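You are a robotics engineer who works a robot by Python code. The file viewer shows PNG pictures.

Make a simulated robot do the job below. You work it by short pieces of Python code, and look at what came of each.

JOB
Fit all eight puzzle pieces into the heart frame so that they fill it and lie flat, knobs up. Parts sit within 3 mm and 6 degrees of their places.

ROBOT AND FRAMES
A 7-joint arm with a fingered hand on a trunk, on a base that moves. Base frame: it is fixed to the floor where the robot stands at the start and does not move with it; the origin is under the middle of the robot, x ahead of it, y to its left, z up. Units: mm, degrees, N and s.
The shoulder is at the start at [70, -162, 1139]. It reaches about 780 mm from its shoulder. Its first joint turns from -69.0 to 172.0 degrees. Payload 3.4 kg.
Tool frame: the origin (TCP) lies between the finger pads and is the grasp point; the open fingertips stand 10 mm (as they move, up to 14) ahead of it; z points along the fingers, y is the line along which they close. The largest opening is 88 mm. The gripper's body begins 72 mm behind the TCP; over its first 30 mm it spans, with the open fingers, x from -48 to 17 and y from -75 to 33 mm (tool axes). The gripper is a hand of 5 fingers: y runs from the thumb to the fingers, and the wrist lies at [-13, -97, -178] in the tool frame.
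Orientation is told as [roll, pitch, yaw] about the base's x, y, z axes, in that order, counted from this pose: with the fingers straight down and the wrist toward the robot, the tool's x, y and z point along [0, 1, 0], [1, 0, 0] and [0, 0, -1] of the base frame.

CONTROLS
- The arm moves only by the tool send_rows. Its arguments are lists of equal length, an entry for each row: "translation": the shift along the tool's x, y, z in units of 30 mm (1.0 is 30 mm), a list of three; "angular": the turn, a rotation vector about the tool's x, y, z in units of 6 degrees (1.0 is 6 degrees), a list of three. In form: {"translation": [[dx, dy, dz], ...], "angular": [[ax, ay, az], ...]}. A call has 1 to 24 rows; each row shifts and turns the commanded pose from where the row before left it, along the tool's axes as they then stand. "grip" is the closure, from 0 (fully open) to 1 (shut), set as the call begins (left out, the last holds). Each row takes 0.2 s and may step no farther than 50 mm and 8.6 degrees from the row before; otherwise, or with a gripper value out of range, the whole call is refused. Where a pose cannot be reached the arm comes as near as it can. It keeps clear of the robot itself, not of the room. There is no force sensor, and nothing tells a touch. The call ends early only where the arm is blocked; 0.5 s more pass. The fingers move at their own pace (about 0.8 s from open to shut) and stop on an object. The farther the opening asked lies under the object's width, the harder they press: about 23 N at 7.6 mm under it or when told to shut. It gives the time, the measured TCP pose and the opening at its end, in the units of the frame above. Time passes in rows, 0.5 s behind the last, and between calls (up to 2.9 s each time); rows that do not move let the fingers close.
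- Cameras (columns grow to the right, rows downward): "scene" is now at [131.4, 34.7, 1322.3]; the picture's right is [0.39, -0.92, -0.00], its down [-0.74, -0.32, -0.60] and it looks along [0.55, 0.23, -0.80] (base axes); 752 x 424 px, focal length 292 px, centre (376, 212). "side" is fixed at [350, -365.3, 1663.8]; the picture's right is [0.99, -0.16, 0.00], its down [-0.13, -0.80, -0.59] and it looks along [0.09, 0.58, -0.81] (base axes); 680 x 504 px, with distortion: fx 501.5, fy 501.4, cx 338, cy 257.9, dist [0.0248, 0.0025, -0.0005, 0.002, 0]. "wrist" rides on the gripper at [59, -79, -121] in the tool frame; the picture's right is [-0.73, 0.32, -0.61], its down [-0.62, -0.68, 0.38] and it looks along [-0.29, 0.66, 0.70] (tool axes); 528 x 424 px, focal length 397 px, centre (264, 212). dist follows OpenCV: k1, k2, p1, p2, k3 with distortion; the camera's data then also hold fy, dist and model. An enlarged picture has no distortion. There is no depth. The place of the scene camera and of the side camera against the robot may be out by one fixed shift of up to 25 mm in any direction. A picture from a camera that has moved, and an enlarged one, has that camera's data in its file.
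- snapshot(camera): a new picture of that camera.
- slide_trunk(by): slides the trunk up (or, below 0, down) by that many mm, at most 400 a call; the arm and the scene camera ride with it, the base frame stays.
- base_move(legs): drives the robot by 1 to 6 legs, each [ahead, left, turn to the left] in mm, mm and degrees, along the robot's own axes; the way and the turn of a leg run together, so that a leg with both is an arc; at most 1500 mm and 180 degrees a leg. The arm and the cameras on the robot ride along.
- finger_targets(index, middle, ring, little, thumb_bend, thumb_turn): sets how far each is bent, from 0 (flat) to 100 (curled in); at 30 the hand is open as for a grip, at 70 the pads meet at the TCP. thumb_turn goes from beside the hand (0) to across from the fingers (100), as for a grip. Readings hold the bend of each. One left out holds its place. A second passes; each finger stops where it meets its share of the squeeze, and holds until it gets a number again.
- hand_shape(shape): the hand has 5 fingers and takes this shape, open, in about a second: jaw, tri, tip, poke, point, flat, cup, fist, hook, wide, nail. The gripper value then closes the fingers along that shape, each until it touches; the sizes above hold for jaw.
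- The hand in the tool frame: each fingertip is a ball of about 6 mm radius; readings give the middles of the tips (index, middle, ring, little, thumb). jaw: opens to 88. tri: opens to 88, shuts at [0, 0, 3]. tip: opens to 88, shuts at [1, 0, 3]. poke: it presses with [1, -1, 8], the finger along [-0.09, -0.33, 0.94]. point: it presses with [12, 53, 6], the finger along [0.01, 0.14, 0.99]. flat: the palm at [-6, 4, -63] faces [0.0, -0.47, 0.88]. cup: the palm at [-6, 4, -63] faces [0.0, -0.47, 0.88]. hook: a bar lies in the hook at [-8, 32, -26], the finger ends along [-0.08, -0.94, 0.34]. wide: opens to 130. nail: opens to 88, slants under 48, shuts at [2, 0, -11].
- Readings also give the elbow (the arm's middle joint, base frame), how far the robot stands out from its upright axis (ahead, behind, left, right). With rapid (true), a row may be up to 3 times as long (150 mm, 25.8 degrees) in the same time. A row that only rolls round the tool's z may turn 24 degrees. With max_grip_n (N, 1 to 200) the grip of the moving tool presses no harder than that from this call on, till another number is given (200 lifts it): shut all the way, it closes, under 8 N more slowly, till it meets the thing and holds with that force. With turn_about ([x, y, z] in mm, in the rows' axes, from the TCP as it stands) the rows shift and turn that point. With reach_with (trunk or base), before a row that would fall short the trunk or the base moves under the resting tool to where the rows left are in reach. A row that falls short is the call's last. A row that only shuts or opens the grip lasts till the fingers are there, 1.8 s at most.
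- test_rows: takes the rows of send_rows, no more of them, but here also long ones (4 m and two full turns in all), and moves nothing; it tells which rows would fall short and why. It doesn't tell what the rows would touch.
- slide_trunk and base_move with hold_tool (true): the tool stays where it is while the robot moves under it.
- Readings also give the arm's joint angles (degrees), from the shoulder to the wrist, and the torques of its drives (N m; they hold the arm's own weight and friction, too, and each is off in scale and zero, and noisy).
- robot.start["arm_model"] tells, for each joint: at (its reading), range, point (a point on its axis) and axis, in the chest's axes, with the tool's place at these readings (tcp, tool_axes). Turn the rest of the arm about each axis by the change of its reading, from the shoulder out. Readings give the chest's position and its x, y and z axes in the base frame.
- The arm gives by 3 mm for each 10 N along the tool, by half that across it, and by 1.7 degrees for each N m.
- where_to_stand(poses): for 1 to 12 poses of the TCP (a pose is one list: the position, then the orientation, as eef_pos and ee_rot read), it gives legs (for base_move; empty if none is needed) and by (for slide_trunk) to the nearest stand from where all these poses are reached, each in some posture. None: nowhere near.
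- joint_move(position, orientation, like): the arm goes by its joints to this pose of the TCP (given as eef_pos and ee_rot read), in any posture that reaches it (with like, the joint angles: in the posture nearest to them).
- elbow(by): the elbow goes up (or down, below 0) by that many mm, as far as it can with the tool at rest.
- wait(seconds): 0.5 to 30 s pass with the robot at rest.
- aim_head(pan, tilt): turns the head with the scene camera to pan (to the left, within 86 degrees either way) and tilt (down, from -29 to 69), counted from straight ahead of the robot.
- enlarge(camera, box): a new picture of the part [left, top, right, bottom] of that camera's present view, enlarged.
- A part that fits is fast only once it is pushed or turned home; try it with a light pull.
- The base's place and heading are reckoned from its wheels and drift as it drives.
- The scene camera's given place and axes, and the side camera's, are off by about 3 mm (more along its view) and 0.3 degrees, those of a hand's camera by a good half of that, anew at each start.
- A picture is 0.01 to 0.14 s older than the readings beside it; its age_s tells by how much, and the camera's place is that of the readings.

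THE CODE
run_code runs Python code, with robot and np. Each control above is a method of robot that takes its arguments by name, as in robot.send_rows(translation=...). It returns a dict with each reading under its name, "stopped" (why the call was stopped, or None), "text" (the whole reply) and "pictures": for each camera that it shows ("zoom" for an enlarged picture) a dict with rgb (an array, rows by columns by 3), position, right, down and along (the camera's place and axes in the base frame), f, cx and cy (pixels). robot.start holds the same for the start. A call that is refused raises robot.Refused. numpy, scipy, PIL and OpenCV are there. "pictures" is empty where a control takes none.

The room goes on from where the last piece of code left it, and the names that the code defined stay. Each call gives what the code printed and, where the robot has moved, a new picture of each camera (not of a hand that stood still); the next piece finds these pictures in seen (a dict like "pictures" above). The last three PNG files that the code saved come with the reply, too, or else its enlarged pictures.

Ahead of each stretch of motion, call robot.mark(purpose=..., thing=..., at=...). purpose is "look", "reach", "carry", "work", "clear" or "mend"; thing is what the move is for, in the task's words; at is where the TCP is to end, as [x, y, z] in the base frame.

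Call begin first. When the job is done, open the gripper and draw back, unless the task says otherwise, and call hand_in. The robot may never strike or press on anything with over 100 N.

Request:
begin()

```text
The code runs in /workdir/runs/start0.
time: 0.0
eef_pos: [207.6, 178.8, 1079.8]
ee_rot: [0.0, 0.0, 0.0]
width: 87.8
shape: jaw
bend: [30.0, 30.0, 30.0, 30.0, 30.0, 97.0]
fingertips: [[5.0, 49.1, 2.1], [-9.2, 49.7, 3.2], [-23.1, 49.8, -0.9], [-36.2, 47.9, -15.5], [-0.4, -49.6, 1.2]]
joint angles: [148.1, -18.2, -83.9, 116.4, -72.3, 80.5, -45.8]
joint torques: [4.59, 5.79, 2.83, -2.98, -0.47, 0.33, 0.0]
elbow: [218.5, -37.3, 1382.1]
trunk travel left (down, up): [-625.0, 315.0]
robot x, y, heading: [-0.3, 3.4, -0.0]
stands out: [289.0, 261.0, 261.0, 261.0]
chest position: [0.4, 0.4, 1138.8]
chest axes: [[1.0, 0.0, 0.0], [0.0, 1.0, 0.0001], [0.0, -0.0001, 1.0]]
head pan, tilt: [23.2, 53.5]
at 0 s; pictures: scene, wrist, side
```

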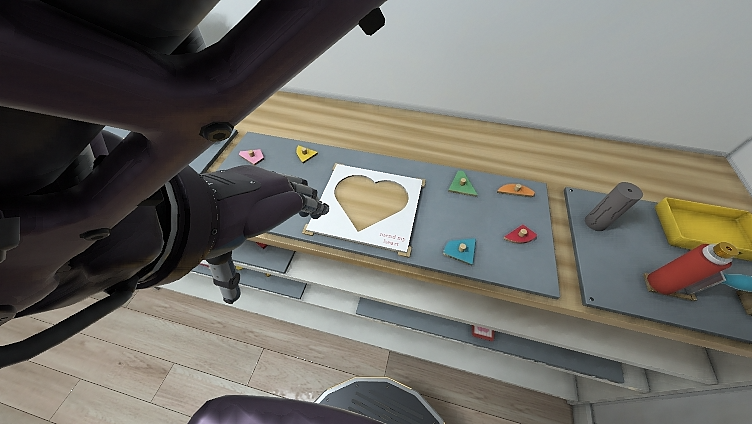

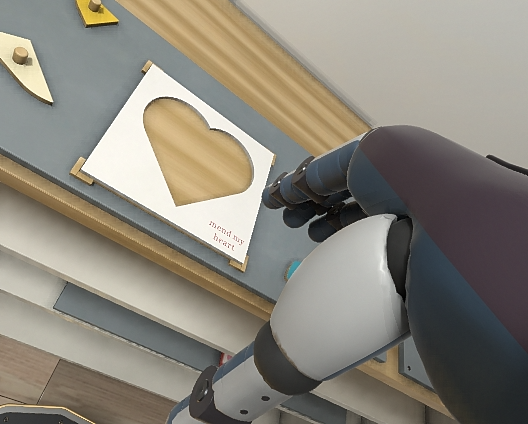

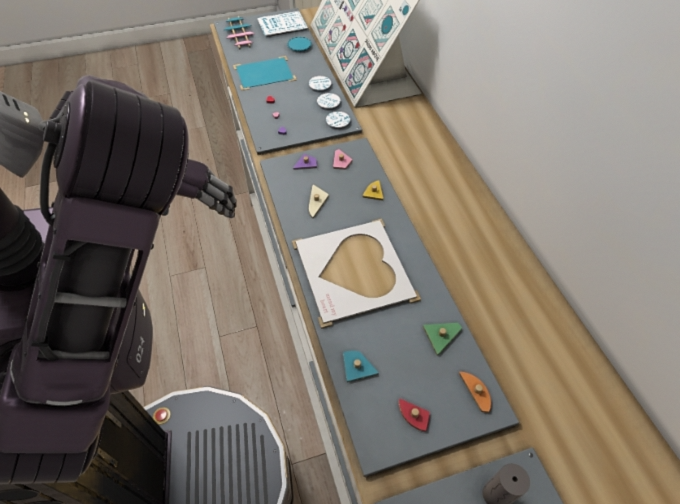

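```python
import numpy as np, json
from PIL import Image
s=robot.start
for k,v in s.items():
    if k not in('pictures','text'): print(k, v)
for c,p in s['pictures'].items():
    print(c,{k:(v if k!='rgb' else v.shape) for k,v in p.items()})
r=robot.enlarge(camera='side',box=[270,130,440,330])
print(r['text'])
z=r['pictures']['zoom']
print({k:(v if k!='rgb' else v.shape) for k,v in z.items()})
r=robot.enlarge(camera='side',box=[320,300,520,450])
r=robot.enlarge(camera='scene',box=[300,140,560,290])
```

```text
stopped None
time 0.0
eef_pos [207.6, 178.8, 1079.8]
ee_rot [0.0, 0.0, 0.0]
width 87.8
shape jaw
bend [30.0, 30.0, 30.0, 30.0, 30.0, 97.0]
fingertips [[5.0, 49.1, 2.1], [-9.2, 49.7, 3.2], [-23.1, 49.8, -0.9], [-36.2, 47.9, -15.5], [-0.4, -49.6, 1.2]]
joint angles [148.1, -18.2, -83.9, 116.4, -72.3, 80.5, -45.8]
joint torques [4.59, 5.79, 2.83, -2.98, -0.47, 0.33, 0.0]
elbow [218.5, -37.3, 1382.1]
trunk travel left (down, up) [-625.0, 315.0]
robot x, y, heading [-0.3, 3.4, -0.0]
stands out [289.0, 261.0, 261.0, 261.0]
chest position [0.4, 0.4, 1138.8]
chest axes [[1.0, 0.0, 0.0], [0.0, 1.0, 0.0001], [0.0, -0.0001, 1.0]]
head pan, tilt [23.2, 53.5]
arm_model {'at': [148.11, -18.15, -83.94, 116.42, -72.27, 80.53, -45.84], 'range': [[-66.0, 170.0], [-23.0, 147.0], [-147.0, 147.0], [2.0, 144.0], [-164.0, 164.0], [-81.0, 81.0], [-172.0, 172.0]], 'point': [[70.0, -95.0, 0.0], [70.0, -161.5, 0.0], [116.5, -132.7, 74.8], [217.9, -38.3, 243.4], [189.9, 40.7, 215.8], [109.9, 166.3, 119.1], [143.0, 166.4, 75.2]], 'axis': [[0.0, -1.0, 0.0001], [0.8491, -0.0001, -0.5283], [0.502, 0.3116, 0.8068], [-0.8269, -0.1003, 0.5533], [-0.4502, 0.7076, -0.5447], [-0.5727, -0.6968, -0.4318], [0.6016, 0.0006, -0.7988]], 'slides': [False, False, False, False, False, False, False], 'tcp': [206.8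, 179.0, -58.7], 'tool_axes': [[-0.0005, 1.0, 0.0003], [1.0, 0.0005, -0.0003], [-0.0003, 0.0003, -1.0]]}
scene {'position': array([ 131.4,   34.7, 1322.3]), 'right': array([ 3.940e-01, -9.191e-01, -1.000e-04]), 'down': array([-0.7384, -0.3165, -0.5955]), 'along': array([ 0.5473,  0.2347, -0.8033]), 'f': 291.9, 'cx': 376.0, 'cy': 212.0, 'age_s': 0.037, 'rgb': (424, 752, 3)}
wrist {'position': array([ 127.9,  238.2, 1201. ]), 'right': array([ 0.3233, -0.7267,  0.6062]), 'down': array([-0.6822, -0.6229, -0.3829]), 'along': array([ 0.6557, -0.2897, -0.6972]), 'f': 396.8, 'cx': 264.0, 'cy': 212.0, 'age_s': 0.038, 'rgb': (424, 528, 3)}
side {'position': array([ 350. , -365.3, 1663.8]), 'right': array([ 0.9874, -0.1584,  0.    ]), 'down': array([-0.1277, -0.7961, -0.5915]), 'along': array([ 0.0937,  0.584 , -0.8063]), 'f': 501.5, 'cx': 338.0, 'cy': 257.9, 'fy': 501.4, 'dist': array([ 0.0248,  0.0025, -0.0005,  0.002 ,  0.    ]), 'model': 'radial', 'age_s': 0.035, 'rgb': (504, 680, 3)}
2.54 times; it has an f, cx and cy of its own
{'position': array([ 350. , -365.3, 1663.8]), 'right': array([ 0.9874, -0.1584,  0.    ]), 'down': array([-0.1277, -0.7961, -0.5915]), 'along': array([ 0.0937,  0.584 , -0.8063]), 'f': 1272.4, 'cx': 297.1, 'cy': 323.8, 'age_s': 0.035, 'rgb': (507, 680, 3)}
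at 0 s; pictures: 002_zoom.png, 003_zoom.png, 004_zoom.png
```

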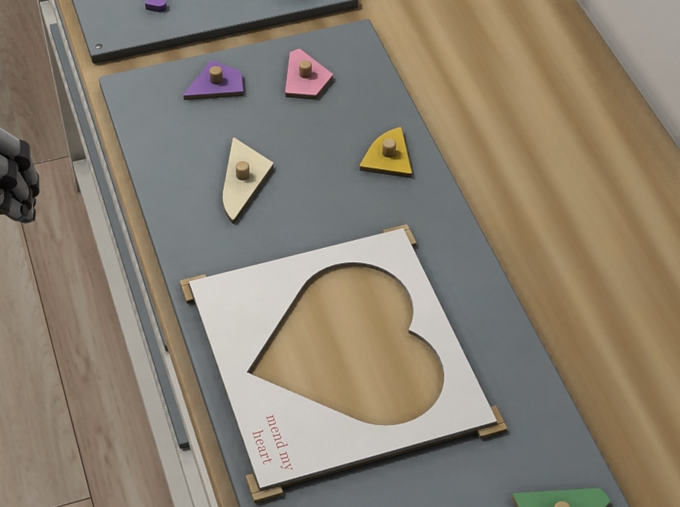

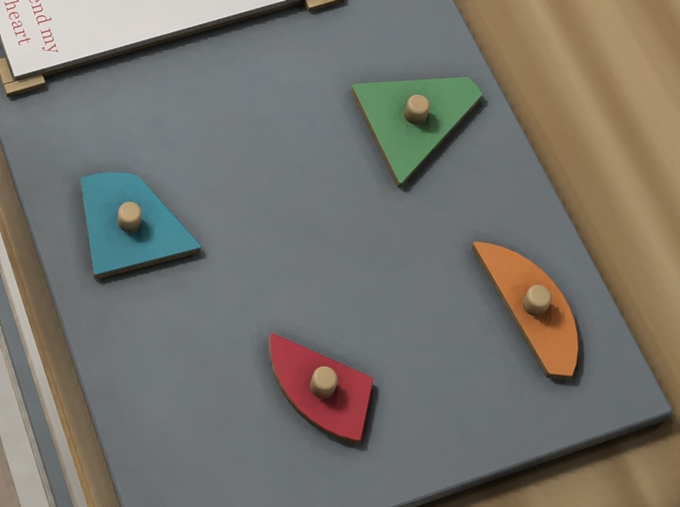

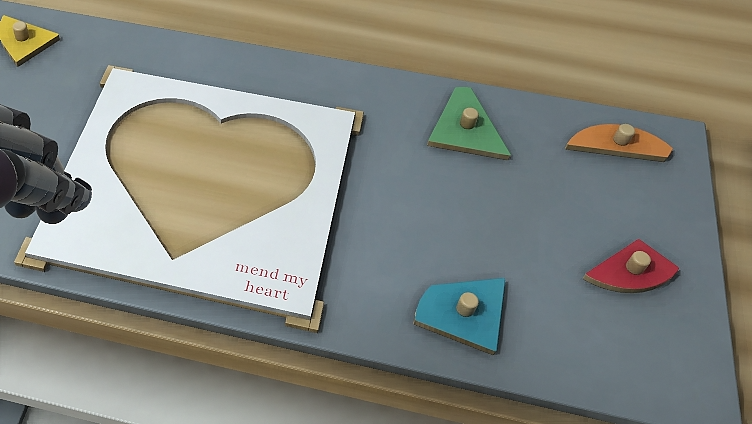

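```python
import pickle, cv2, os
Z={}
def zoom(cam,cx,cy,scale=6):
    W,H={'side':(680,504),'scene':(752,424),'wrist':(528,424)}[cam]
    w,h=W/scale,H/scale
    l=int(round(min(max(cx-w/2,0),W-w))); t=int(round(min(max(cy-h/2,0),H-h)))
    r=robot.enlarge(camera=cam,box=[l,t,min(W,int(l+round(w))),min(H,int(t+round(h)))])
    return r['pictures']['zoom']
side_px={'purple':(305,161),'pink':(342,159),'cream':(317,200),'yellow':(374,190),'green':(442,336),'blue':(359,365),'red':(415,414),'orange':(477,391)}
for n,(x,y) in side_px.items(): Z['side',n]=zoom('side',x,y)
Z['side','frame']=zoom('side',356,272,4)
Z['side','heart']=zoom('side',357,266,6)
scene_px={'pink':(251,156),'yellow':(306,153),'green':(462,183),'blue':(460,250),'red':(520,235),'orange':(516,189),'heart':(371,202)}
for n,(x,y) in scene_px.items(): Z['scene',n]=zoom('scene',x,y)
Z['scene','frame']=zoom('scene',365,208,4)
Z['wrist','frame']=zoom('wrist',175,165,1.9)
Z['wrist','heart']=zoom('wrist',197,151,3.5)
Z['wrist','cream']=zoom('wrist',44,68,5)
Z['wrist','yellow']=zoom('wrist',96,30,6)
def mont(ims,cols,name,sc=1):
    h=max(i.shape[0] for i in ims); w=max(i.shape[1] for i in ims)
    rows=(len(ims)+cols-1)//cols
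    M=np.zeros((h*rows,w*cols,3),np.uint8)
    for k,i in enumerate(ims): M[(k//cols)*h:(k//cols)*h+i.shape[0],(k%cols)*w:(k%cols)*w+i.shape[1]]=i
    if sc!=1: M=cv2.resize(M,None,fx=sc,fy=sc,interpolation=cv2.INTER_AREA if sc<1 else cv2.INTER_CUBIC)
    Image.fromarray(M).save(name)
mont([Z['side',n]['rgb'][100:400,190:490] for n in side_px],4,'a.png')
mont([Z['side','frame']['rgb'],Z['scene','frame']['rgb'],Z['wrist','frame']['rgb'],Z['wrist','cream']['rgb']],2,'b.png')
mont([Z['scene',n]['rgb'][62:362,226:526] for n in scene_px if n!='heart'],3,'c.png')
print(os.getcwd(), os.listdir('.'))
```

```text
/workdir/runs/start0 ['now.json', '.link', '.new', 'a.png', '.mark', 'c.png', '.shown', 'printed.txt', 'pics', 'b.png']
at 0 s; pictures: a.png, b.png, c.png
```

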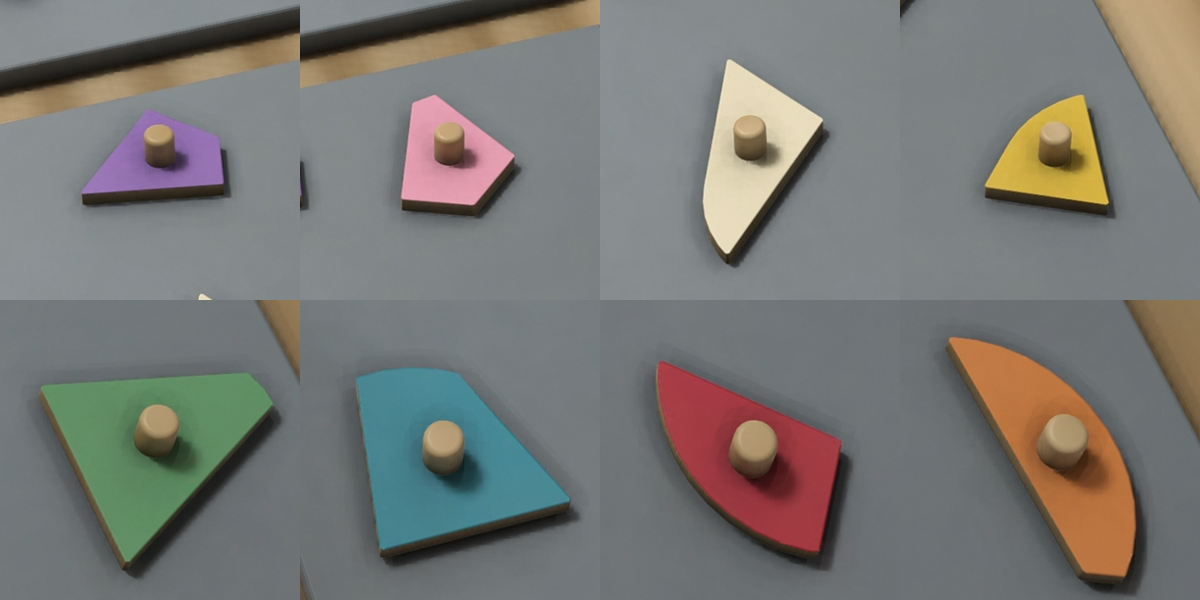

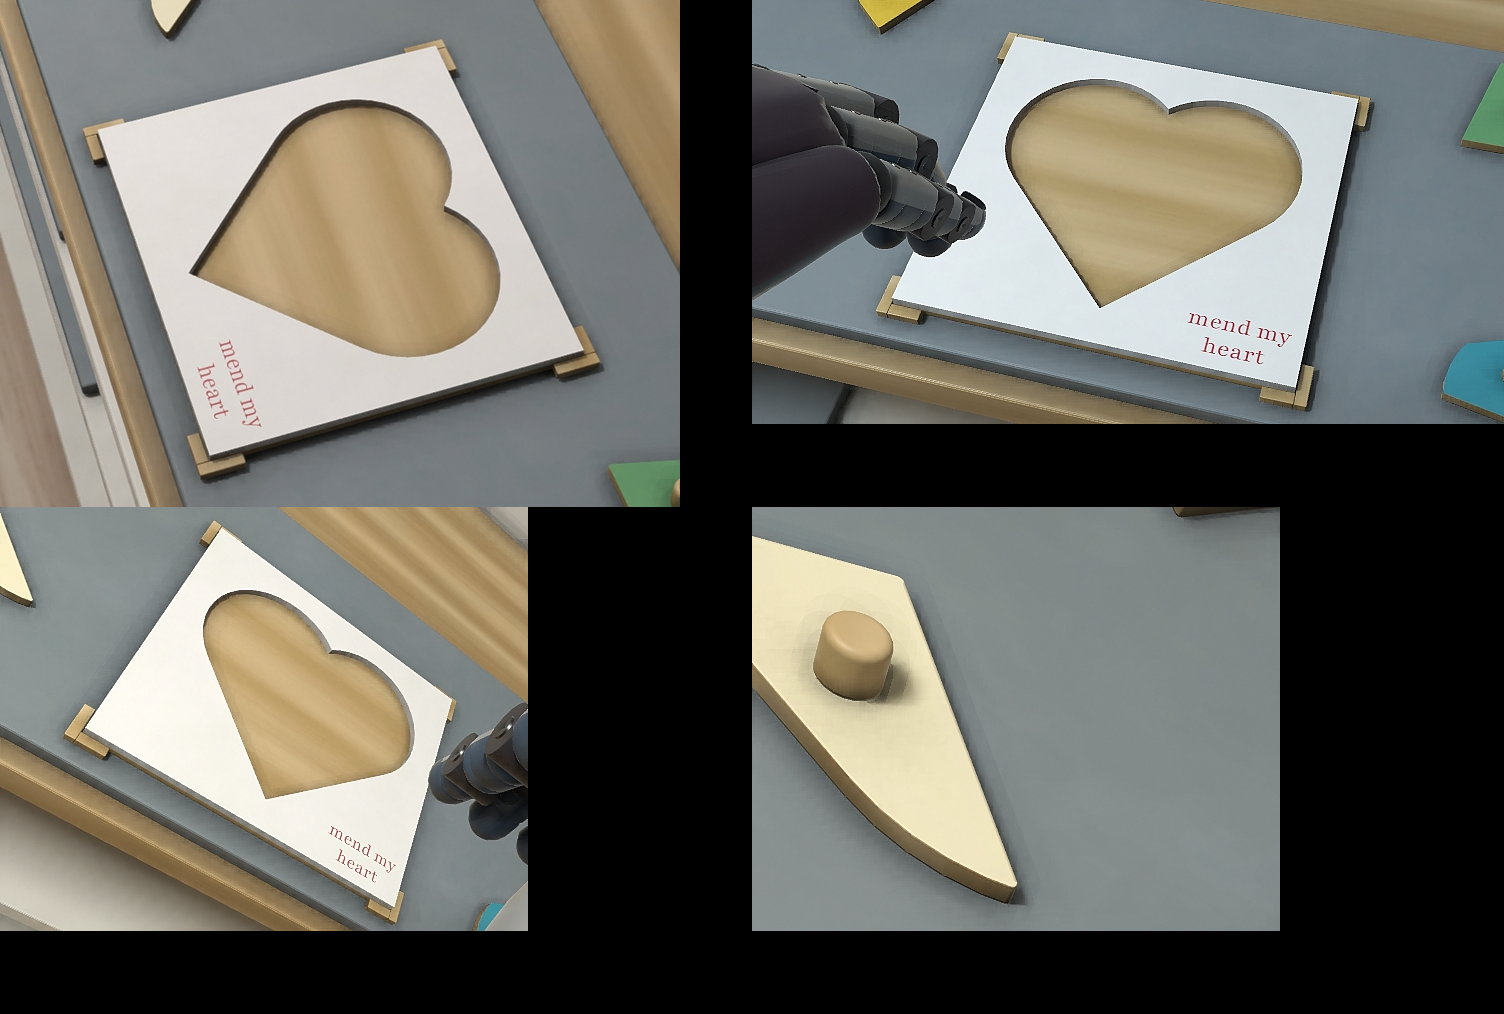

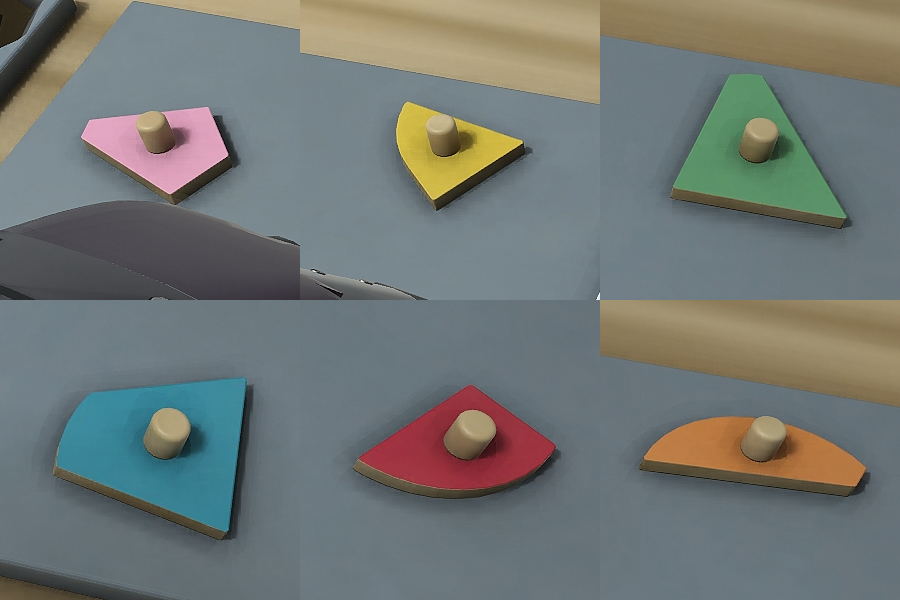

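```python
from scipy.optimize import least_squares, minimize
from scipy import ndimage as ndi
def ray(p,u,v):
    u=np.asarray(u,float); v=np.asarray(v,float)
    x=(u-p['cx'])/p['f']; y=(v-p['cy'])/p.get('fy',p['f'])
    if 'dist' in p and p['dist'] is not None:
        k1,k2,p1,p2,k3=p['dist']; xd,yd=x.copy(),y.copy()
        for _ in range(10):
            r2=x*x+y*y; k=1+k1*r2+k2*r2*r2+k3*r2**3
            x=(xd-2*p1*x*y-p2*(r2+2*x*x))/k; y=(yd-p1*(r2+2*y*y)-2*p2*x*y)/k
    return x[...,None]*np.array(p['right'])+y[...,None]*np.array(p['down'])+np.array(p['along'])
def onz(p,u,v,z):
    d=ray(p,u,v); o=np.array(p['position'])
    return o+d*((z-o[2])/d[...,2])[...,None]
def proj(p,X):
    d=np.asarray(X,float)-np.array(p['position'])
    M=np.linalg.inv(np.array([p['right'],p['down'],p['along']]).T)
    c=d@M.T
    x=c[...,0]/c[...,2]; y=c[...,1]/c[...,2]
    if 'dist' in p and p['dist'] is not None:
        k1,k2,p1,p2,k3=p['dist']; r2=x*x+y*y; k=1+k1*r2+k2*r2*r2+k3*r2**3
        x,y=x*k+2*p1*x*y+p2*(r2+2*x*x), y*k+p1*(r2+2*y*y)+2*p2*x*y
    return np.stack([x*p['f']+p['cx'],y*p.get('fy',p['f'])+p['cy']],-1)
def tri(obs):
    A=np.zeros((3,3));b=np.zeros(3)
    for p,(u,v) in obs:
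        d=ray(p,u,v); d/=np.linalg.norm(d); P=np.eye(3)-np.outer(d,d); A+=P; b+=P@np.array(p['position'])
    X=np.linalg.solve(A,b)
    return X,[np.round(proj(p,X)-np.array(uv),1) for p,uv in obs]
# near-left, near-right, far-right, far-left, tip, notch
F={'side':[(98,128),(210,456),(584,350),(436,46),(189,273),(444,208)],
 'scene':[(892-752,299),(1296-752,388),(1358-752,98),(1016-752,37),(1100-752,308),(1169-752,109)],
 'wrist':[(86,729-507),(394,907-507),(452,700-507),(221,528-507),(266,799-507),(330,651-507)]}
for pair in [('side','scene'),('side','wrist'),('scene','wrist')]:
    print(pair)
    for i in range(6):
        X,e=tri([(Z[c,'frame'],F[c][i]) for c in pair]); print(np.round(X,1),e)
print({k:v for k,v in Z['wrist','frame'].items() if k!='rgb'})
```

```text
('side', 'scene')
[364.4 284.  844.8] [array([-0.8,  2.5]), array([-1.4, -2.4])]
[394.9  85.4 844.7] [array([-0.2,  0.4]), array([-0.2, -0.4])]
[580.3 114.7 844.2] [array([ 0.1, -0.4]), array([0.2, 0.3])]
[549.8 313.3 843. ] [array([-0.2,  1.1]), array([-0.6, -0.9])]
[399.  187.7 844.8] [array([-0.4,  0.9]), array([-0.4, -0.9])]
[531.8 208.1 843.6] [array([ 0.1, -0.5]), array([0.2, 0.4])]
('side', 'wrist')
[360.6 286.  836. ] [array([-7.4, 10.9]), array([  0.6, -13.2])]
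[390.7  85.2 838. ] [array([-8.9,  9.3]), array([ 0.8, -9.5])]
[578.2 113.9 836.7] [array([-5.7,  9.8]), array([ 0.5, -7.1])]
[549.6 316.6 833. ] [array([-3.2,  8.5]), array([-0.2, -7.7])]
[395.3 188.3 837. ] [array([-7.4,  9.7]), array([  0.8, -10.2])]
[530.4 209.8 833.4] [array([-4.7,  9. ]), array([ 0.3, -7.5])]
('scene', 'wrist')
[360.9 283.6 836.4] [array([-1.1, 12.7]), array([  5.1, -10.9])]
[390.6  84.  839.9] [array([-1.2, 13.3]), array([ 3.9, -9.2])]
[578.  112.9 838.6] [array([ 0.6, 10.9]), array([ 2.9, -7.3])]
[555.  316.4 829.4] [array([1.4, 8.6]), array([ 2. , -7.5])]
[395.5 186.6 838.3] [array([-0.9, 12.6]), array([ 4.2, -9.6])]
[533.8 208.6 832.6] [array([ 0.7, 11.1]), array([ 3. , -8.3])]
{'position': array([ 127.9,  238.2, 1201. ]), 'right': array([ 0.3233, -0.7267,  0.6062]), 'down': array([-0.6822, -0.6229, -0.3829]), 'along': array([ 0.6557, -0.2897, -0.6972]), 'f': 753.7, 'cx': 433.0, 'cy': 302.2, 'age_s': 0.038}
at 0 s; pictures: none, as the robot has not moved
```

```python
P0=np.array([tri([(Z[c,'frame'],F[c][i]) for c in ('side','scene')])[0] for i in range(6)])
f=lambda S:(proj(Z['wrist','frame'],P0+S)-np.array(F['wrist'])).ravel()
o=least_squares(f,np.zeros(3)); print(o.x,np.round(o.fun,1))
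# rectify in side/scene frame
def rect(p,z,x0,x1,y0,y1,s=4):
    # image: up=+x, right=-y
    xs=x1-(np.arange(int((x1-x0)*s))+.5)/s; ys=y1-(np.arange(int((y1-y0)*s))+.5)/s
    X=np.stack([np.repeat(xs[:,None],len(ys),1),np.repeat(ys[None],len(xs),0),np.full((len(xs),len(ys)),z)],-1)
    uv=proj(p,X).astype(np.float32)
    return cv2.remap(p['rgb'],uv[...,0]-.5,uv[...,1]-.5,cv2.INTER_CUBIC)
a=rect(s['pictures']['side'],844,300,700,-250,650,1.5)
b=rect(s['pictures']['scene'],844,300,700,-250,650,1.5)
mont([a,b],1,'a.png')
```

```text
[-11.76505916  -1.97784492  -5.42070049] [-0.6 -2.  -0.3  0.7 -0.5 -0.1  0.3  1.2 -0.4  0.2  1.8  0.5]
at 0 s; pictures: a.png
```

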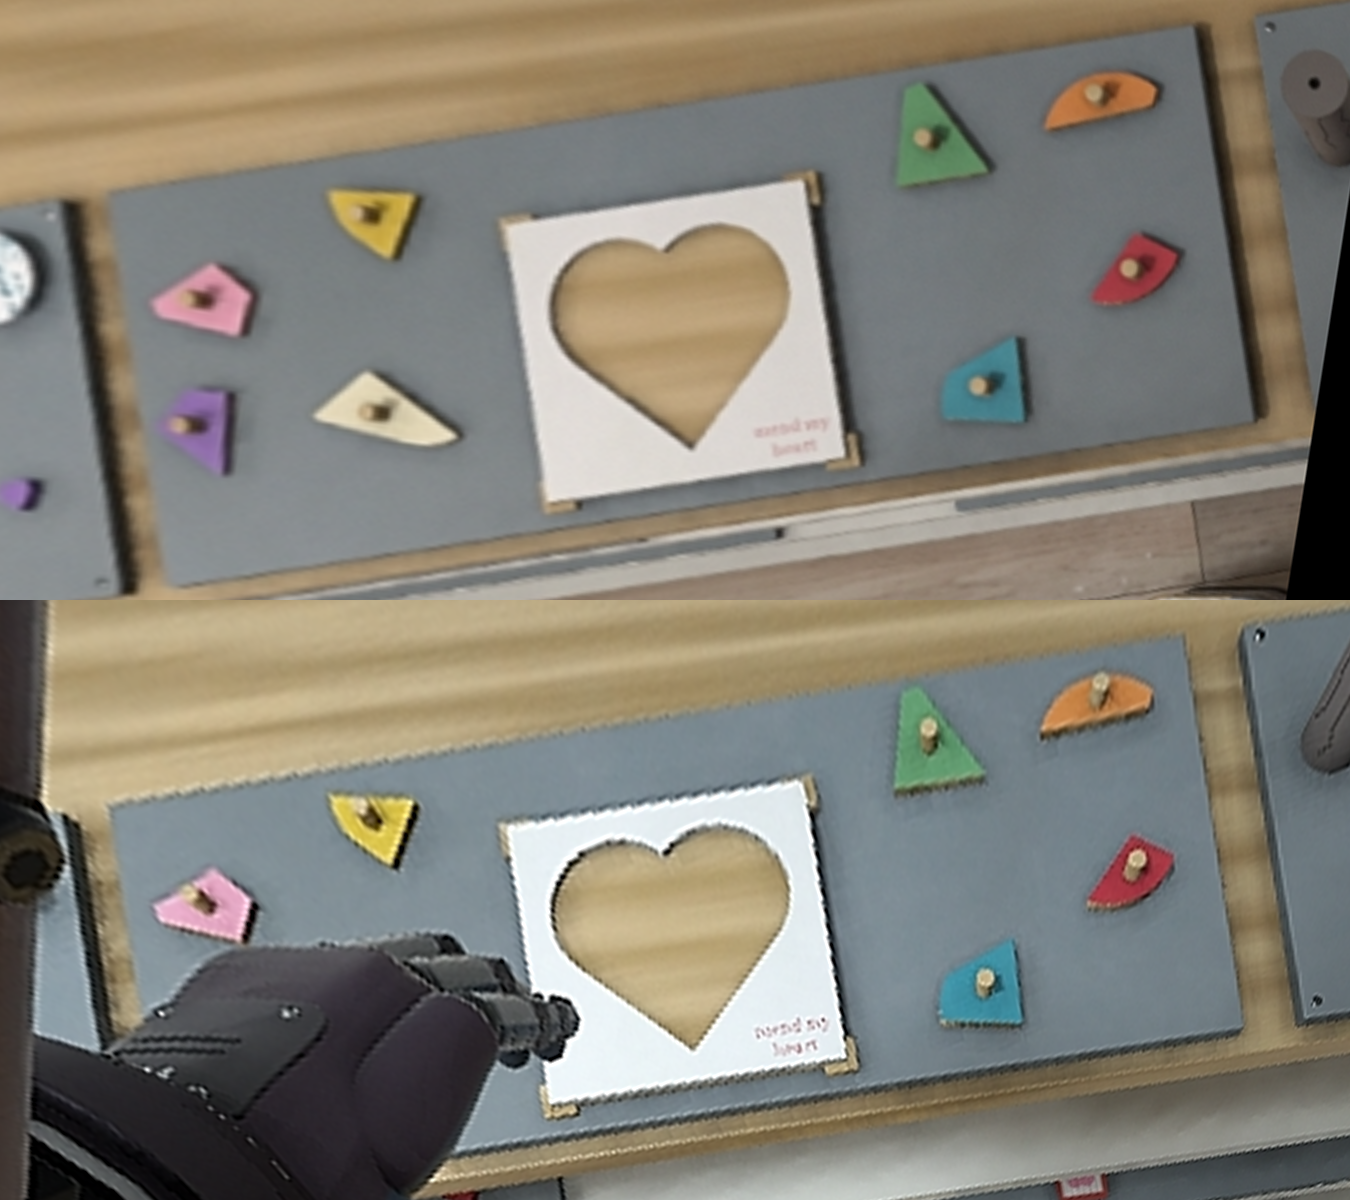

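```python
def segment(p,seed,name,tol=None):
    im=cv2.GaussianBlur(p['rgb'],(0,0),0.7)
    lab=cv2.cvtColor(im.astype(np.float32)/255,cv2.COLOR_RGB2LAB)
    c=np.median(lab[seed[1]-2:seed[1]+3,seed[0]-2:seed[0]+3].reshape(-1,3),0)
    d=np.sqrt((0.6*(lab[...,0]-c[0]))**2+(lab[...,1]-c[1])**2+(lab[...,2]-c[2])**2)
    m=d<(tol or {'cream':13,'blue':13,'green':17,'pink':18,'purple':22,'red':22,'orange':20,'yellow':25}[name])
    m=ndi.binary_opening(m,iterations=1)
    l,n=ndi.label(m); m=l==l[seed[1],seed[0]]
    return ndi.binary_fill_holes(m)
def contour(m):
    cs,_=cv2.findContours(cv2.resize(m.astype(np.uint8),None,fx=3,fy=3,interpolation=cv2.INTER_NEAREST),cv2.RETR_EXTERNAL,cv2.CHAIN_APPROX_NONE)
    c=max(cs,key=len)[:,0,:].astype(float)
    return (c+.5)/3
seeds_side={'purple':(120,175),'pink':(140,185),'cream':(140,190),'yellow':(130,175),'green':(110,130),'blue':(120,200),'red':(100,110),'orange':(100,80)}
seeds_scene={'pink':(175,170),'yellow':(140,175),'green':(130,170),'blue':(110,150),'red':(120,165),'orange':(100,145)}
M={};ims=[]
for n,(x,y) in seeds_side.items():
    p=Z['side',n]; M['side',n]=segment(p,(x+190,y+100),n)
    im=p['rgb'].copy(); c=contour(M['side',n]); im[c[:,1].astype(int),c[:,0].astype(int)]=(255,0,0) if n!='red' else (0,255,0); ims.append(im[100:400,190:490])
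for n,(x,y) in seeds_scene.items():
    p=Z['scene',n]; M['scene',n]=segment(p,(x+226,y+62),n)
    im=p['rgb'].copy(); c=contour(M['scene',n]); im[c[:,1].astype(int),c[:,0].astype(int)]=(255,0,0) if n!='red' else (0,255,0); ims.append(im[62:362,226:526])
mont(ims,4,'a.png',1.3)
```

```text
at 0 s; pictures: a.png
```

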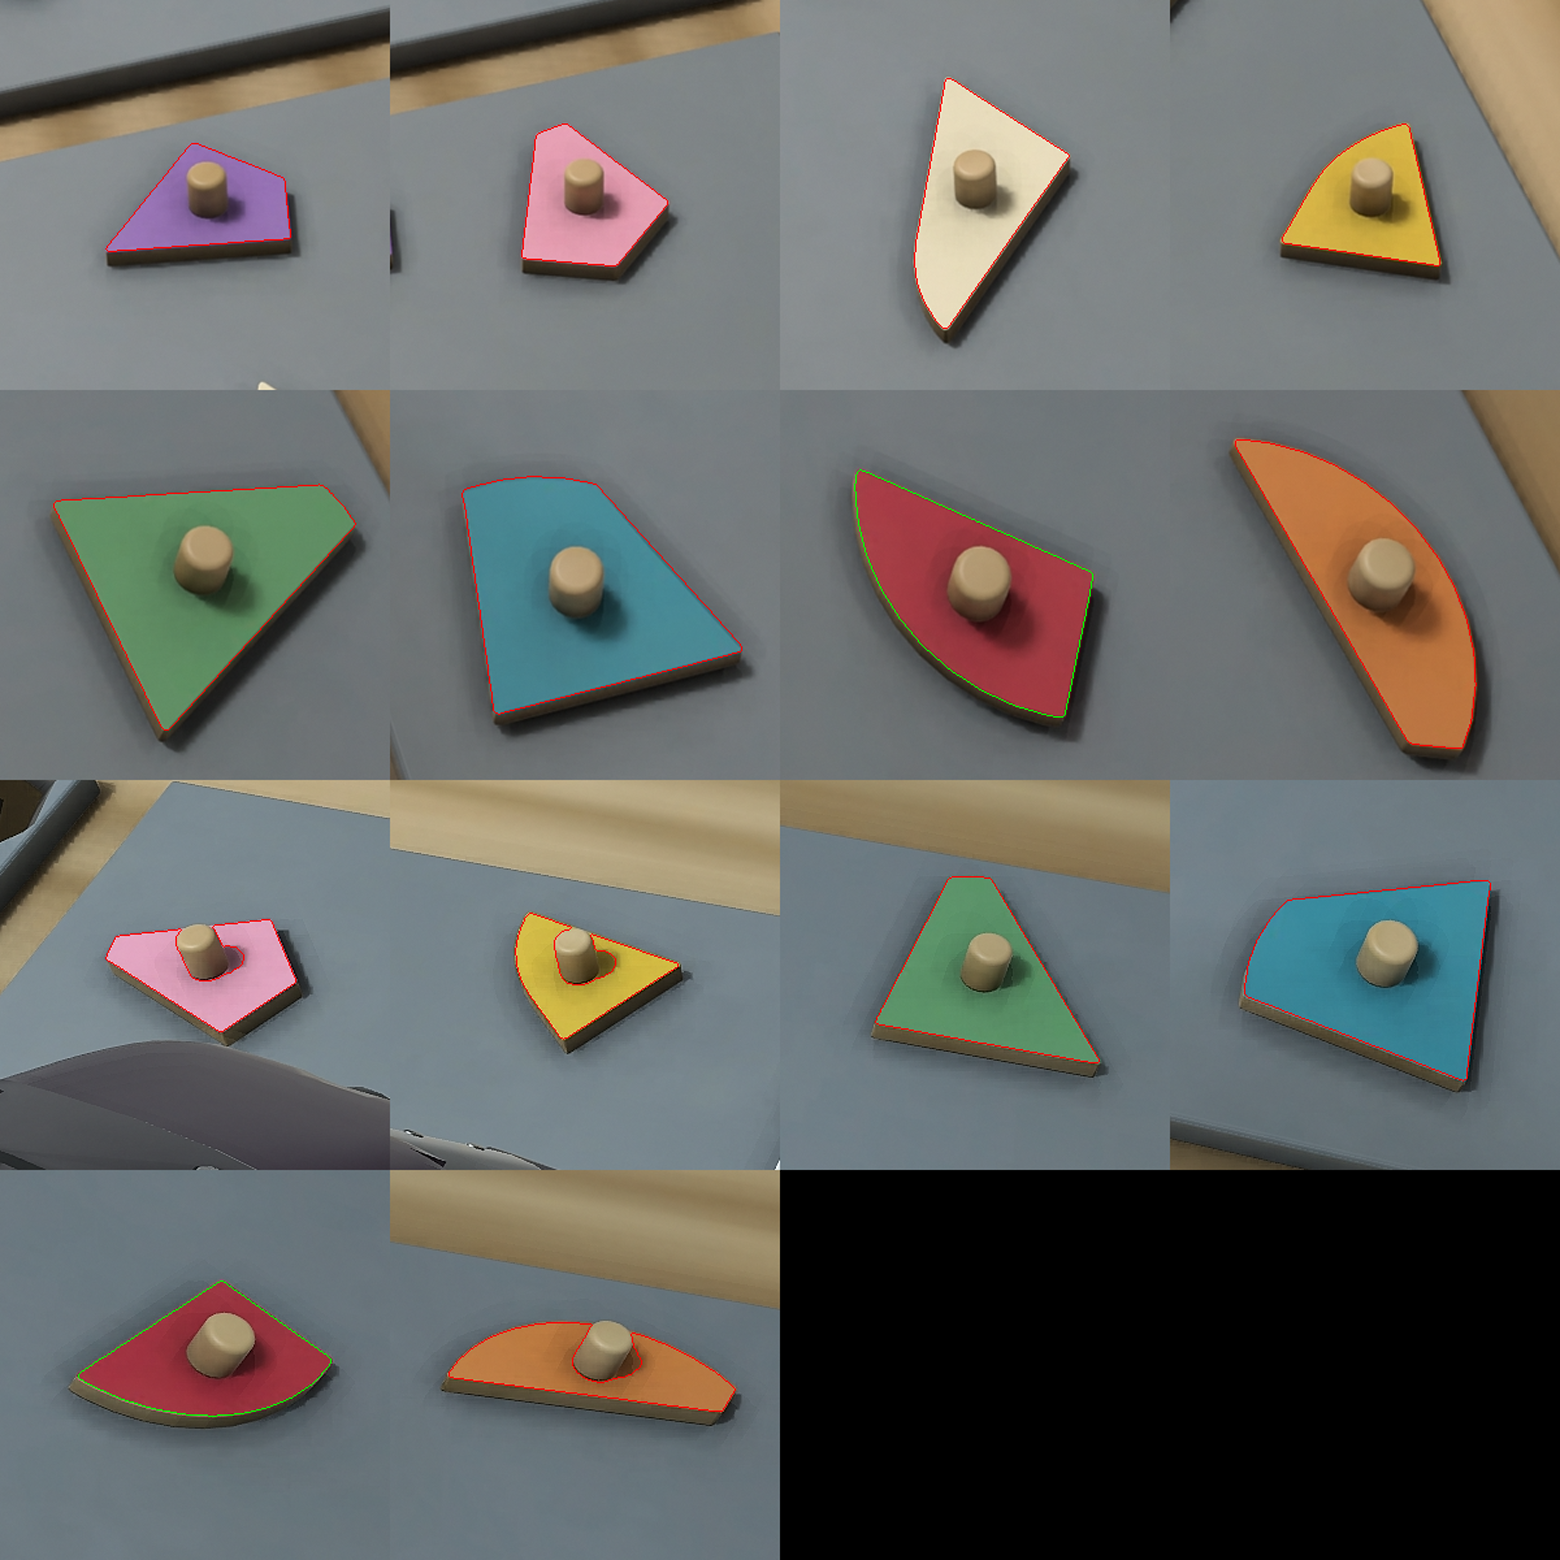

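```python
def hull(c):
    return cv2.convexHull(np.asarray(c,np.float32))[:,0,:].astype(float)
def area_cen(P):
    x,y=P[:,0],P[:,1]; x2,y2=np.roll(x,-1),np.roll(y,-1); cr=x*y2-x2*y; A=cr.sum()/2
    return A,np.array([((x+x2)*cr).sum(),((y+y2)*cr).sum()])/(6*A)
H={k:hull(contour(m)) for k,m in M.items()}
for n in seeds_scene:
    def g(z):
        return [area_cen(onz(Z[c,n],H[c,n][:,0],H[c,n][:,1],z)[:,:2]) for c in('side','scene')]
    o=least_squares(lambda z:g(z[0])[0][1]-g(z[0])[1][1],[840.]); print(n,np.round(o.x,1),np.round(o.fun,2),[(round(a),np.round(c,1)) for a,c in g(o.x[0])])
mont([rect(Z['side','heart'],844,385,575,110,300,5),rect(Z['scene','heart'],844,385,575,110,300,5)],2,'a.png')
```

```text
pink [838.5] [0.23 1.77] [(-1911, array([499.7, 518.6])), (-1895, array([499.5, 516.9]))]
yellow [839.5] [0.34 1.28] [(-1629, array([556.3, 405.4])), (-1621, array([555.9, 404.1]))]
green [841.1] [-0.05 -0.07] [(-2481, array([605.6,  30.5])), (-2469, array([605.7,  30.5]))]
blue [842.1] [-0.08 -0.08] [(-2299, array([441.7,  -6.4])), (-2264, array([441.8,  -6.3]))]
red [841.6] [-0.46 -0.45] [(-1514, array([ 519.3, -106.2])), (-1500, array([ 519.8, -105.8]))]
orange [841.1] [-0.43 -0.52] [(-1685, array([635.2, -82.7])), (-1672, array([635.6, -82.1]))]
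at 0 s; pictures: a.png
```

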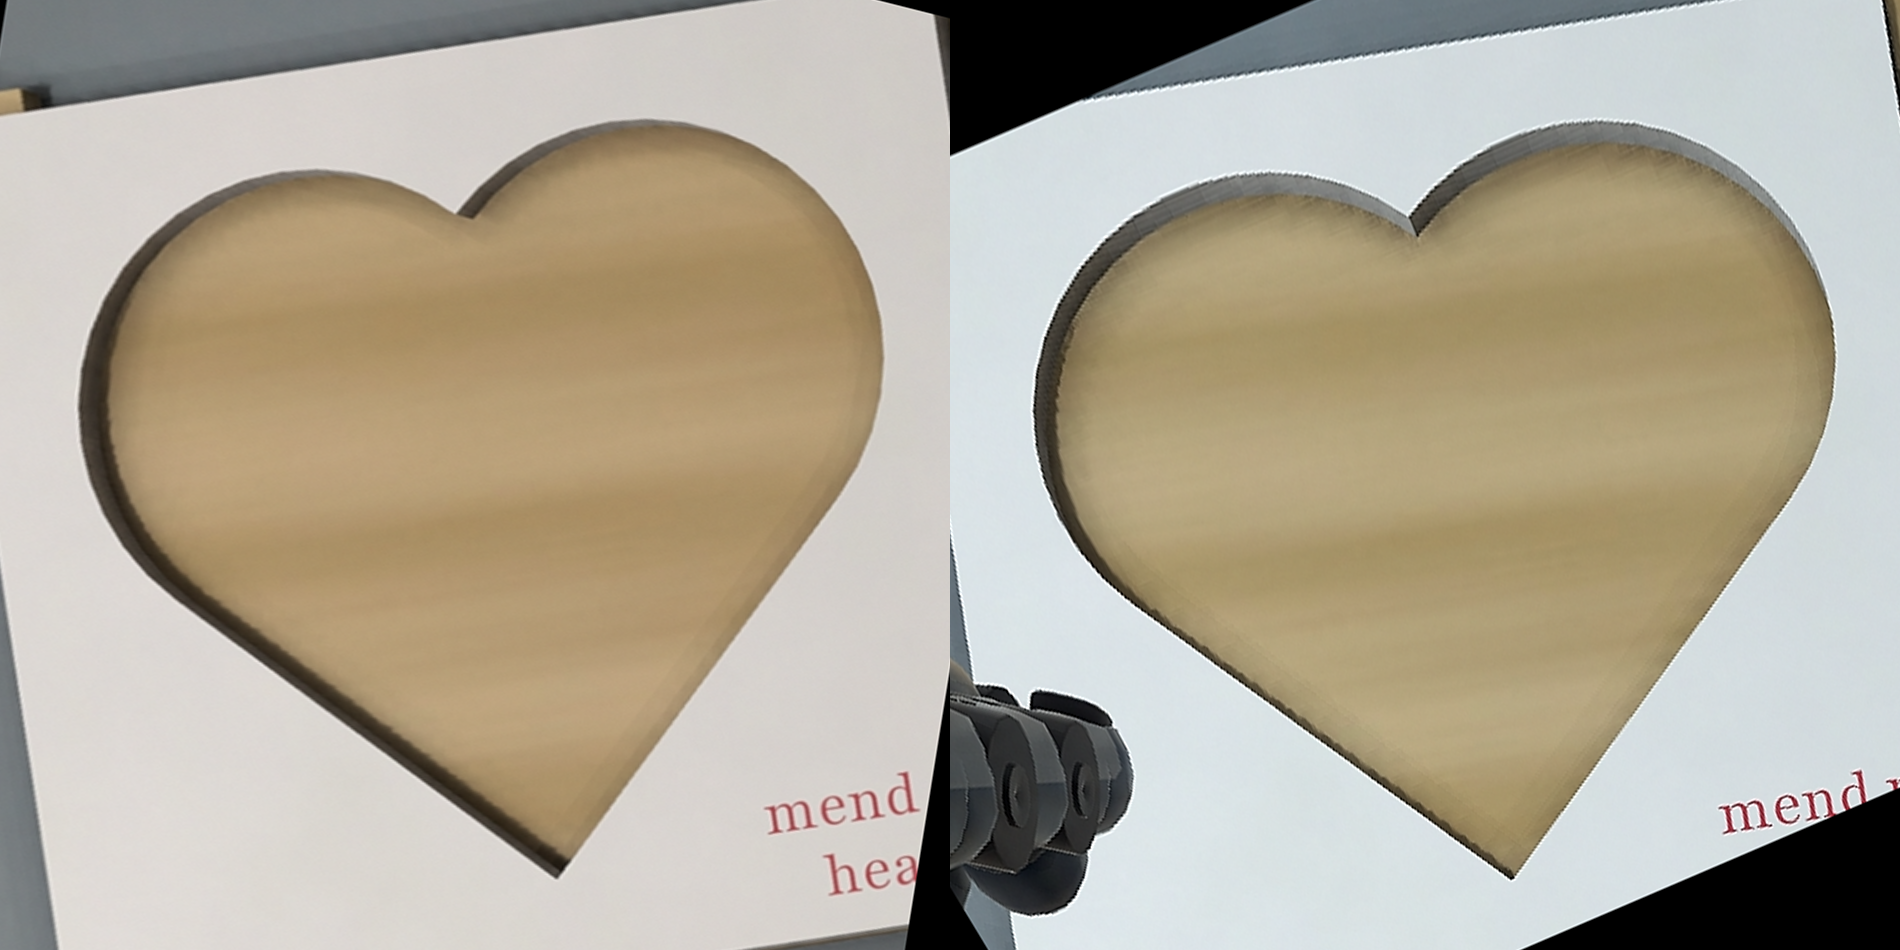

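```python
def heart_contour(p,z):
    im=p['rgb'].astype(np.float32)
    lab=cv2.cvtColor(cv2.GaussianBlur(im,(0,0),.6)/255,cv2.COLOR_RGB2LAB)
    u,v=proj(p,[470,200,844]).astype(int)
    Lw=np.percentile(lab[...,0],85)
    white=(lab[...,0]>Lw-11)&(lab[...,2]<14)
    l,n=ndi.label(~white); m=ndi.binary_fill_holes(l==l[v,u])
    c=contour(m); return onz(p,c[:,0],c[:,1],z)[:,:2]
HC={c:heart_contour(Z[c,'heart'],844) for c in('side','scene')}
def R2(a): a=np.radians(a); return np.array([[np.cos(a),-np.sin(a)],[np.sin(a),np.cos(a)]])
def heart_sd(P,a,cl=0):
    # heart frame: origin at square's centre, +x towards the notch
    q=np.stack([P[:,0],np.abs(P[:,1])],1)@R2(45)   # q0 along lobe dir
    h=a/2
    d=np.where(q[:,0]>h,np.hypot(q[:,0]-h,q[:,1])-h,np.maximum(-q[:,1]-h,-q[:,0]-h))
    return d-cl
for c,P in HC.items():
    def f(x):
        Q=(P-x[:2])@R2(x[2]); q=np.stack([Q[:,0],np.abs(Q[:,1])],1)@R2(45)
        h=x[3]/2
        # lobe on the side q0=+h
        d=np.where(q[:,0]>h,np.hypot(q[:,0]-h,q[:,1])-h-x[4],np.maximum(q[:,1]-h,-q[:,0]-h)-x[4])
        return d
    o=least_squares(f,[465,198,9,94,0.5],loss='soft_l1',f_scale=.3); print(c,np.round(o.x,2),o.fun.std())
zt={'purple':839,'pink':839,'cream':840,'yellow':840,'green':841,'blue':841.5,'red':841.5,'orange':841}
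PC={}
for n in side_px:
    P=onz(Z['side',n],H['side',n][:,0],H['side',n][:,1],zt[n])[:,:2]
    A,c=area_cen(P)
    if A<0:P=P[::-1]
    PC[n]=P
    V=cv2.approxPolyDP(P.astype(np.float32),0.9,True)[:,0]
    E=np.roll(V,-1,0)-V
    ang=np.degrees(np.arctan2(E[:,1],E[:,0]))
    print(n,round(abs(A)),np.round(c,1),[(round(float(l),1),round(float(a))) for l,a in zip(np.hypot(*E.T),ang)])
print(sum(abs(area_cen(P)[0]) for P in PC.values()))
import matplotlib
```

```text
side [465.57 198.79   8.69  94.2    0.57] 0.11163263041364044
scene [465.29 198.01   8.92  93.68   0.71] 0.1337647126666044
purple 1712 [416.1 523. ] [(31.0, 141), (2.3, 171), (52.4, -126), (3.6, -27), (52.1, -3), (26.6, 86)]
pink 1909 [499.6 518.1] [(8.3, -159), (3.2, -121), (52.2, -103), (28.6, -17), (28.4, 49), (4.6, 65), (44.2, 122), (3.3, 150)]
cream 2307 [424.3 398.6] [(68.5, -105), (17.5, -90), (9.0, -74), (4.6, -48), (73.7, 54), (44.5, 129), (3.1, 151)]
yellow 1627 [556.1 404.9] [(11.2, -167), (13.3, -149), (21.2, -130), (15.7, -123), (3.0, -86), (44.8, -20), (56.7, 88)]
green 2482 [605.7  30.5] [(64.6, 175), (61.4, -81), (72.7, 36), (5.6, 95), (7.4, 117)]
blue 2303 [441.8  -6.1] [(53.9, -92), (56.8, 6), (4.3, 106), (47.0, 120), (16.0, 164), (15.0, -175)]
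red 1515 [ 519.3 -106.2] [(5.0, -116), (13.4, -94), (15.4, -76), (8.7, -61), (13.0, -48), (8.8, -34), (9.1, -21), (31.6, 64), (52.8, 146)]
orange 1686 [635.2 -82.6] [(3.0, -102), (69.8, -77), (3.1, -36), (8.9, -13), (7.3, 53), (13.9, 68), (10.1, 83), (13.2, 97), (15.1, 115), (10.9, 131), (10.8, 144), (13.9, 161)]
15541.467642569713
Traceback (most recent call last):
  File "code7", line 38, in <module>
    import matplotlib
ModuleNotFoundError: No module named 'matplotlib'
at 0 s; pictures: none, as the robot has not moved
```

```python
COL={'purple':(130,70,170),'pink':(240,150,180),'cream':(235,220,180),'yellow':(220,180,50),'green':(90,160,100),'blue':(50,140,165),'red':(180,40,60),'orange':(210,120,60)}
C0={n:area_cen(P)[1] for n,P in PC.items()}
SH={n:PC[n]-C0[n] for n in PC}
HA,HCL=94.0,0.62
def heart_poly(a,cl=0,n=60):
    h=a/2; pts=[]
    t=np.radians(np.linspace(-90,90,n))
    arc=np.stack([h+(h+cl)*np.cos(t),(h+cl)*np.sin(t)],1)   # in q
    q=np.vstack([arc,[[-h-cl,h+cl]]])
    P=q@R2(45).T
    return P
# check orientation
print(np.round(heart_poly(94,0,5),1))
```

```text
[[ 66.5  -0. ]
 [ 80.2  33.2]
 [ 66.5  66.5]
 [ 33.2  80.2]
 [  0.   66.5]
 [-66.5   0. ]]
at 0 s; pictures: none, as the robot has not moved
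```

```python
import itertools,time
def resample(P,ds=1.0):
    Q=np.vstack([P,P[:1]]); L=np.r_[0,np.cumsum(np.hypot(*np.diff(Q,axis=0).T))]
    t=np.arange(0,L[-1],ds); return np.stack([np.interp(t,L,Q[:,0]),np.interp(t,L,Q[:,1])],1)
def halfplanes(P):
    P=cv2.approxPolyDP(P.astype(np.float32),0.08,True)[:,0].astype(float)
    if area_cen(P)[0]<0:P=P[::-1]
    E=np.roll(P,-1,0)-P; N=np.stack([E[:,1],-E[:,0]],1); N/=np.linalg.norm(N,axis=1)[:,None]
    return N,(N*P).sum(1)
def hsd(Q,a=HA,cl=HCL):
    q=np.stack([Q[:,0],np.abs(Q[:,1])],1)@R2(45); h=a/2
    d=np.where(q[:,0]>h,np.hypot(q[:,0]-h,q[:,1])-h,q[:,1]-h)
    # inside the square near the notch
    d=np.where((q[:,0]<=h),np.maximum(q[:,1]-h,-np.hypot(Q[:,0]-a/np.sqrt(2),Q[:,1])),d)
    return d-cl
SP={n:resample(SH[n],2.0) for n in SH}; HP={n:halfplanes(SH[n]) for n in SH}
def place(n,x,P=None): return (SP[n] if P is None else P)@R2(x[2]).T+x[:2]
def psd(n,x,Q):
    q=(Q-x[:2])@R2(x[2]); N,b=HP[n]; return (q@N.T-b).max(1)
# candidates along the boundary
hp=heart_poly(HA,0,200); full=np.vstack([[hp[-1]],(hp[:-1]*[1,-1])[::-1],hp[1:-1]])
B=resample(full,1.0)
def arcpts(n):
    pass
rng=np.random.default_rng(0)
# raster search
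res=1.5; gx,gy=np.meshgrid(np.arange(-75,90,res),np.arange(-90,90,res),indexing='ij'); G=np.stack([gx.ravel(),gy.ravel()],1)
inside=hsd(G)<0
from scipy.signal import fftconvolve
def best_places(n,free,k=4):
    out=[]
    Fm=free.reshape(gx.shape).astype(float)
    lx,ly=np.meshgrid(np.arange(-40,41)*res,np.arange(-40,41)*res,indexing='ij'); L=np.stack([lx.ravel(),ly.ravel()],1)
    for a in range(0,360,3):
        d=psd(n,np.array([0,0,a]),L).reshape(lx.shape)
        K=np.where(d<-1,3.,0)-np.where((d>1)&(d<4),1.,0)
        sc=fftconvolve(Fm-1,K[::-1,::-1],'same')
        sc=fftconvolve(Fm,K[::-1,::-1],'same')-K.sum()
        i=np.unravel_index(sc.argmax(),sc.shape); out.append((sc[i],gx[i],gy[i],a))
    out.sort(reverse=True); keep=[]
    for o in out:
        if all(abs((o[3]-q[3]+180)%360-180)>7 or np.hypot(o[1]-q[1],o[2]-q[2])>8 for q in keep): keep.append(o)
        if len(keep)>=k:break
    return keep
sol={};free=inside.copy()
for n in ['cream','purple','pink','yellow']:
    b=best_places(n,free); print(n,np.round(b,1).tolist())
    sol[n]=np.array(b[0][1:],float); free&=psd(n,sol[n],G)>0
for n in ['green','blue','red','orange']:
    print(n,np.round(best_places(n,free),1).tolist())
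def draw(sol,name='a.png',s=5):
    im=np.full((900,900,3),255,np.uint8)
    T=lambda P:np.round(np.stack([450-P[:,1]*s,480-P[:,0]*s],1)*8).astype(np.int32)
    cv2.polylines(im,[T(full)],True,(0,0,0),1,cv2.LINE_AA,3)
    for n,x in sol.items():
        ov=im.copy(); cv2.fillPoly(ov,[T(place(n,x,SH[n]))],COL[n],cv2.LINE_AA,3); im=(0.3*im+0.7*ov).astype(np.uint8)
        cv2.circle(im,tuple(int(v) for v in T(x[None,:2])[0]//8),30,(0,0,0),1)
    Image.fromarray(im).save(name)
draw(sol)
```

```text
cream [[152.0, -3.0, -43.5, 60.0], [147.0, -30.0, 13.5, 171.0], [139.0, -22.5, 24.0, 330.0], [126.0, -22.5, -21.0, 261.0]]
purple [[176.0, -37.5, 3.0, 228.0], [126.0, -31.5, 0.0, 138.0], [126.0, -36.0, 3.0, 219.0], [121.0, -34.5, 3.0, 237.0]]
pink [[125.0, 39.0, -52.5, 39.0], [115.0, -3.0, 13.5, 27.0], [107.0, 1.5, 45.0, 327.0], [98.0, 51.0, -52.5, 294.0]]
yellow [[122.0, 58.5, -21.0, 249.0], [107.0, -4.5, 15.0, 192.0], [106.0, 55.5, -19.5, 258.0], [102.0, 36.0, 61.5, 306.0]]
green [[111.0, 3.0, 21.0, 3.0], [110.0, 1.5, 15.0, 105.0], [105.0, 12.0, 42.0, 306.0], [105.0, 7.5, 43.5, 48.0]]
blue [[125.0, 3.0, 40.5, 102.0], [104.0, 1.5, 13.5, 15.0], [101.0, 1.5, 19.5, 276.0], [100.0, 55.5, 37.5, 324.0]]
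red [[131.0, 64.5, 36.0, 150.0], [120.0, 64.5, 40.5, 162.0], [120.0, 25.5, 64.5, 252.0], [118.0, 61.5, 48.0, 177.0]]
orange [[160.0, 64.5, 40.5, 357.0], [149.0, 45.0, 63.0, 54.0], [148.0, 36.0, 64.5, 69.0], [147.0, 63.0, 45.0, 6.0]]
at 0 s; pictures: a.png
```

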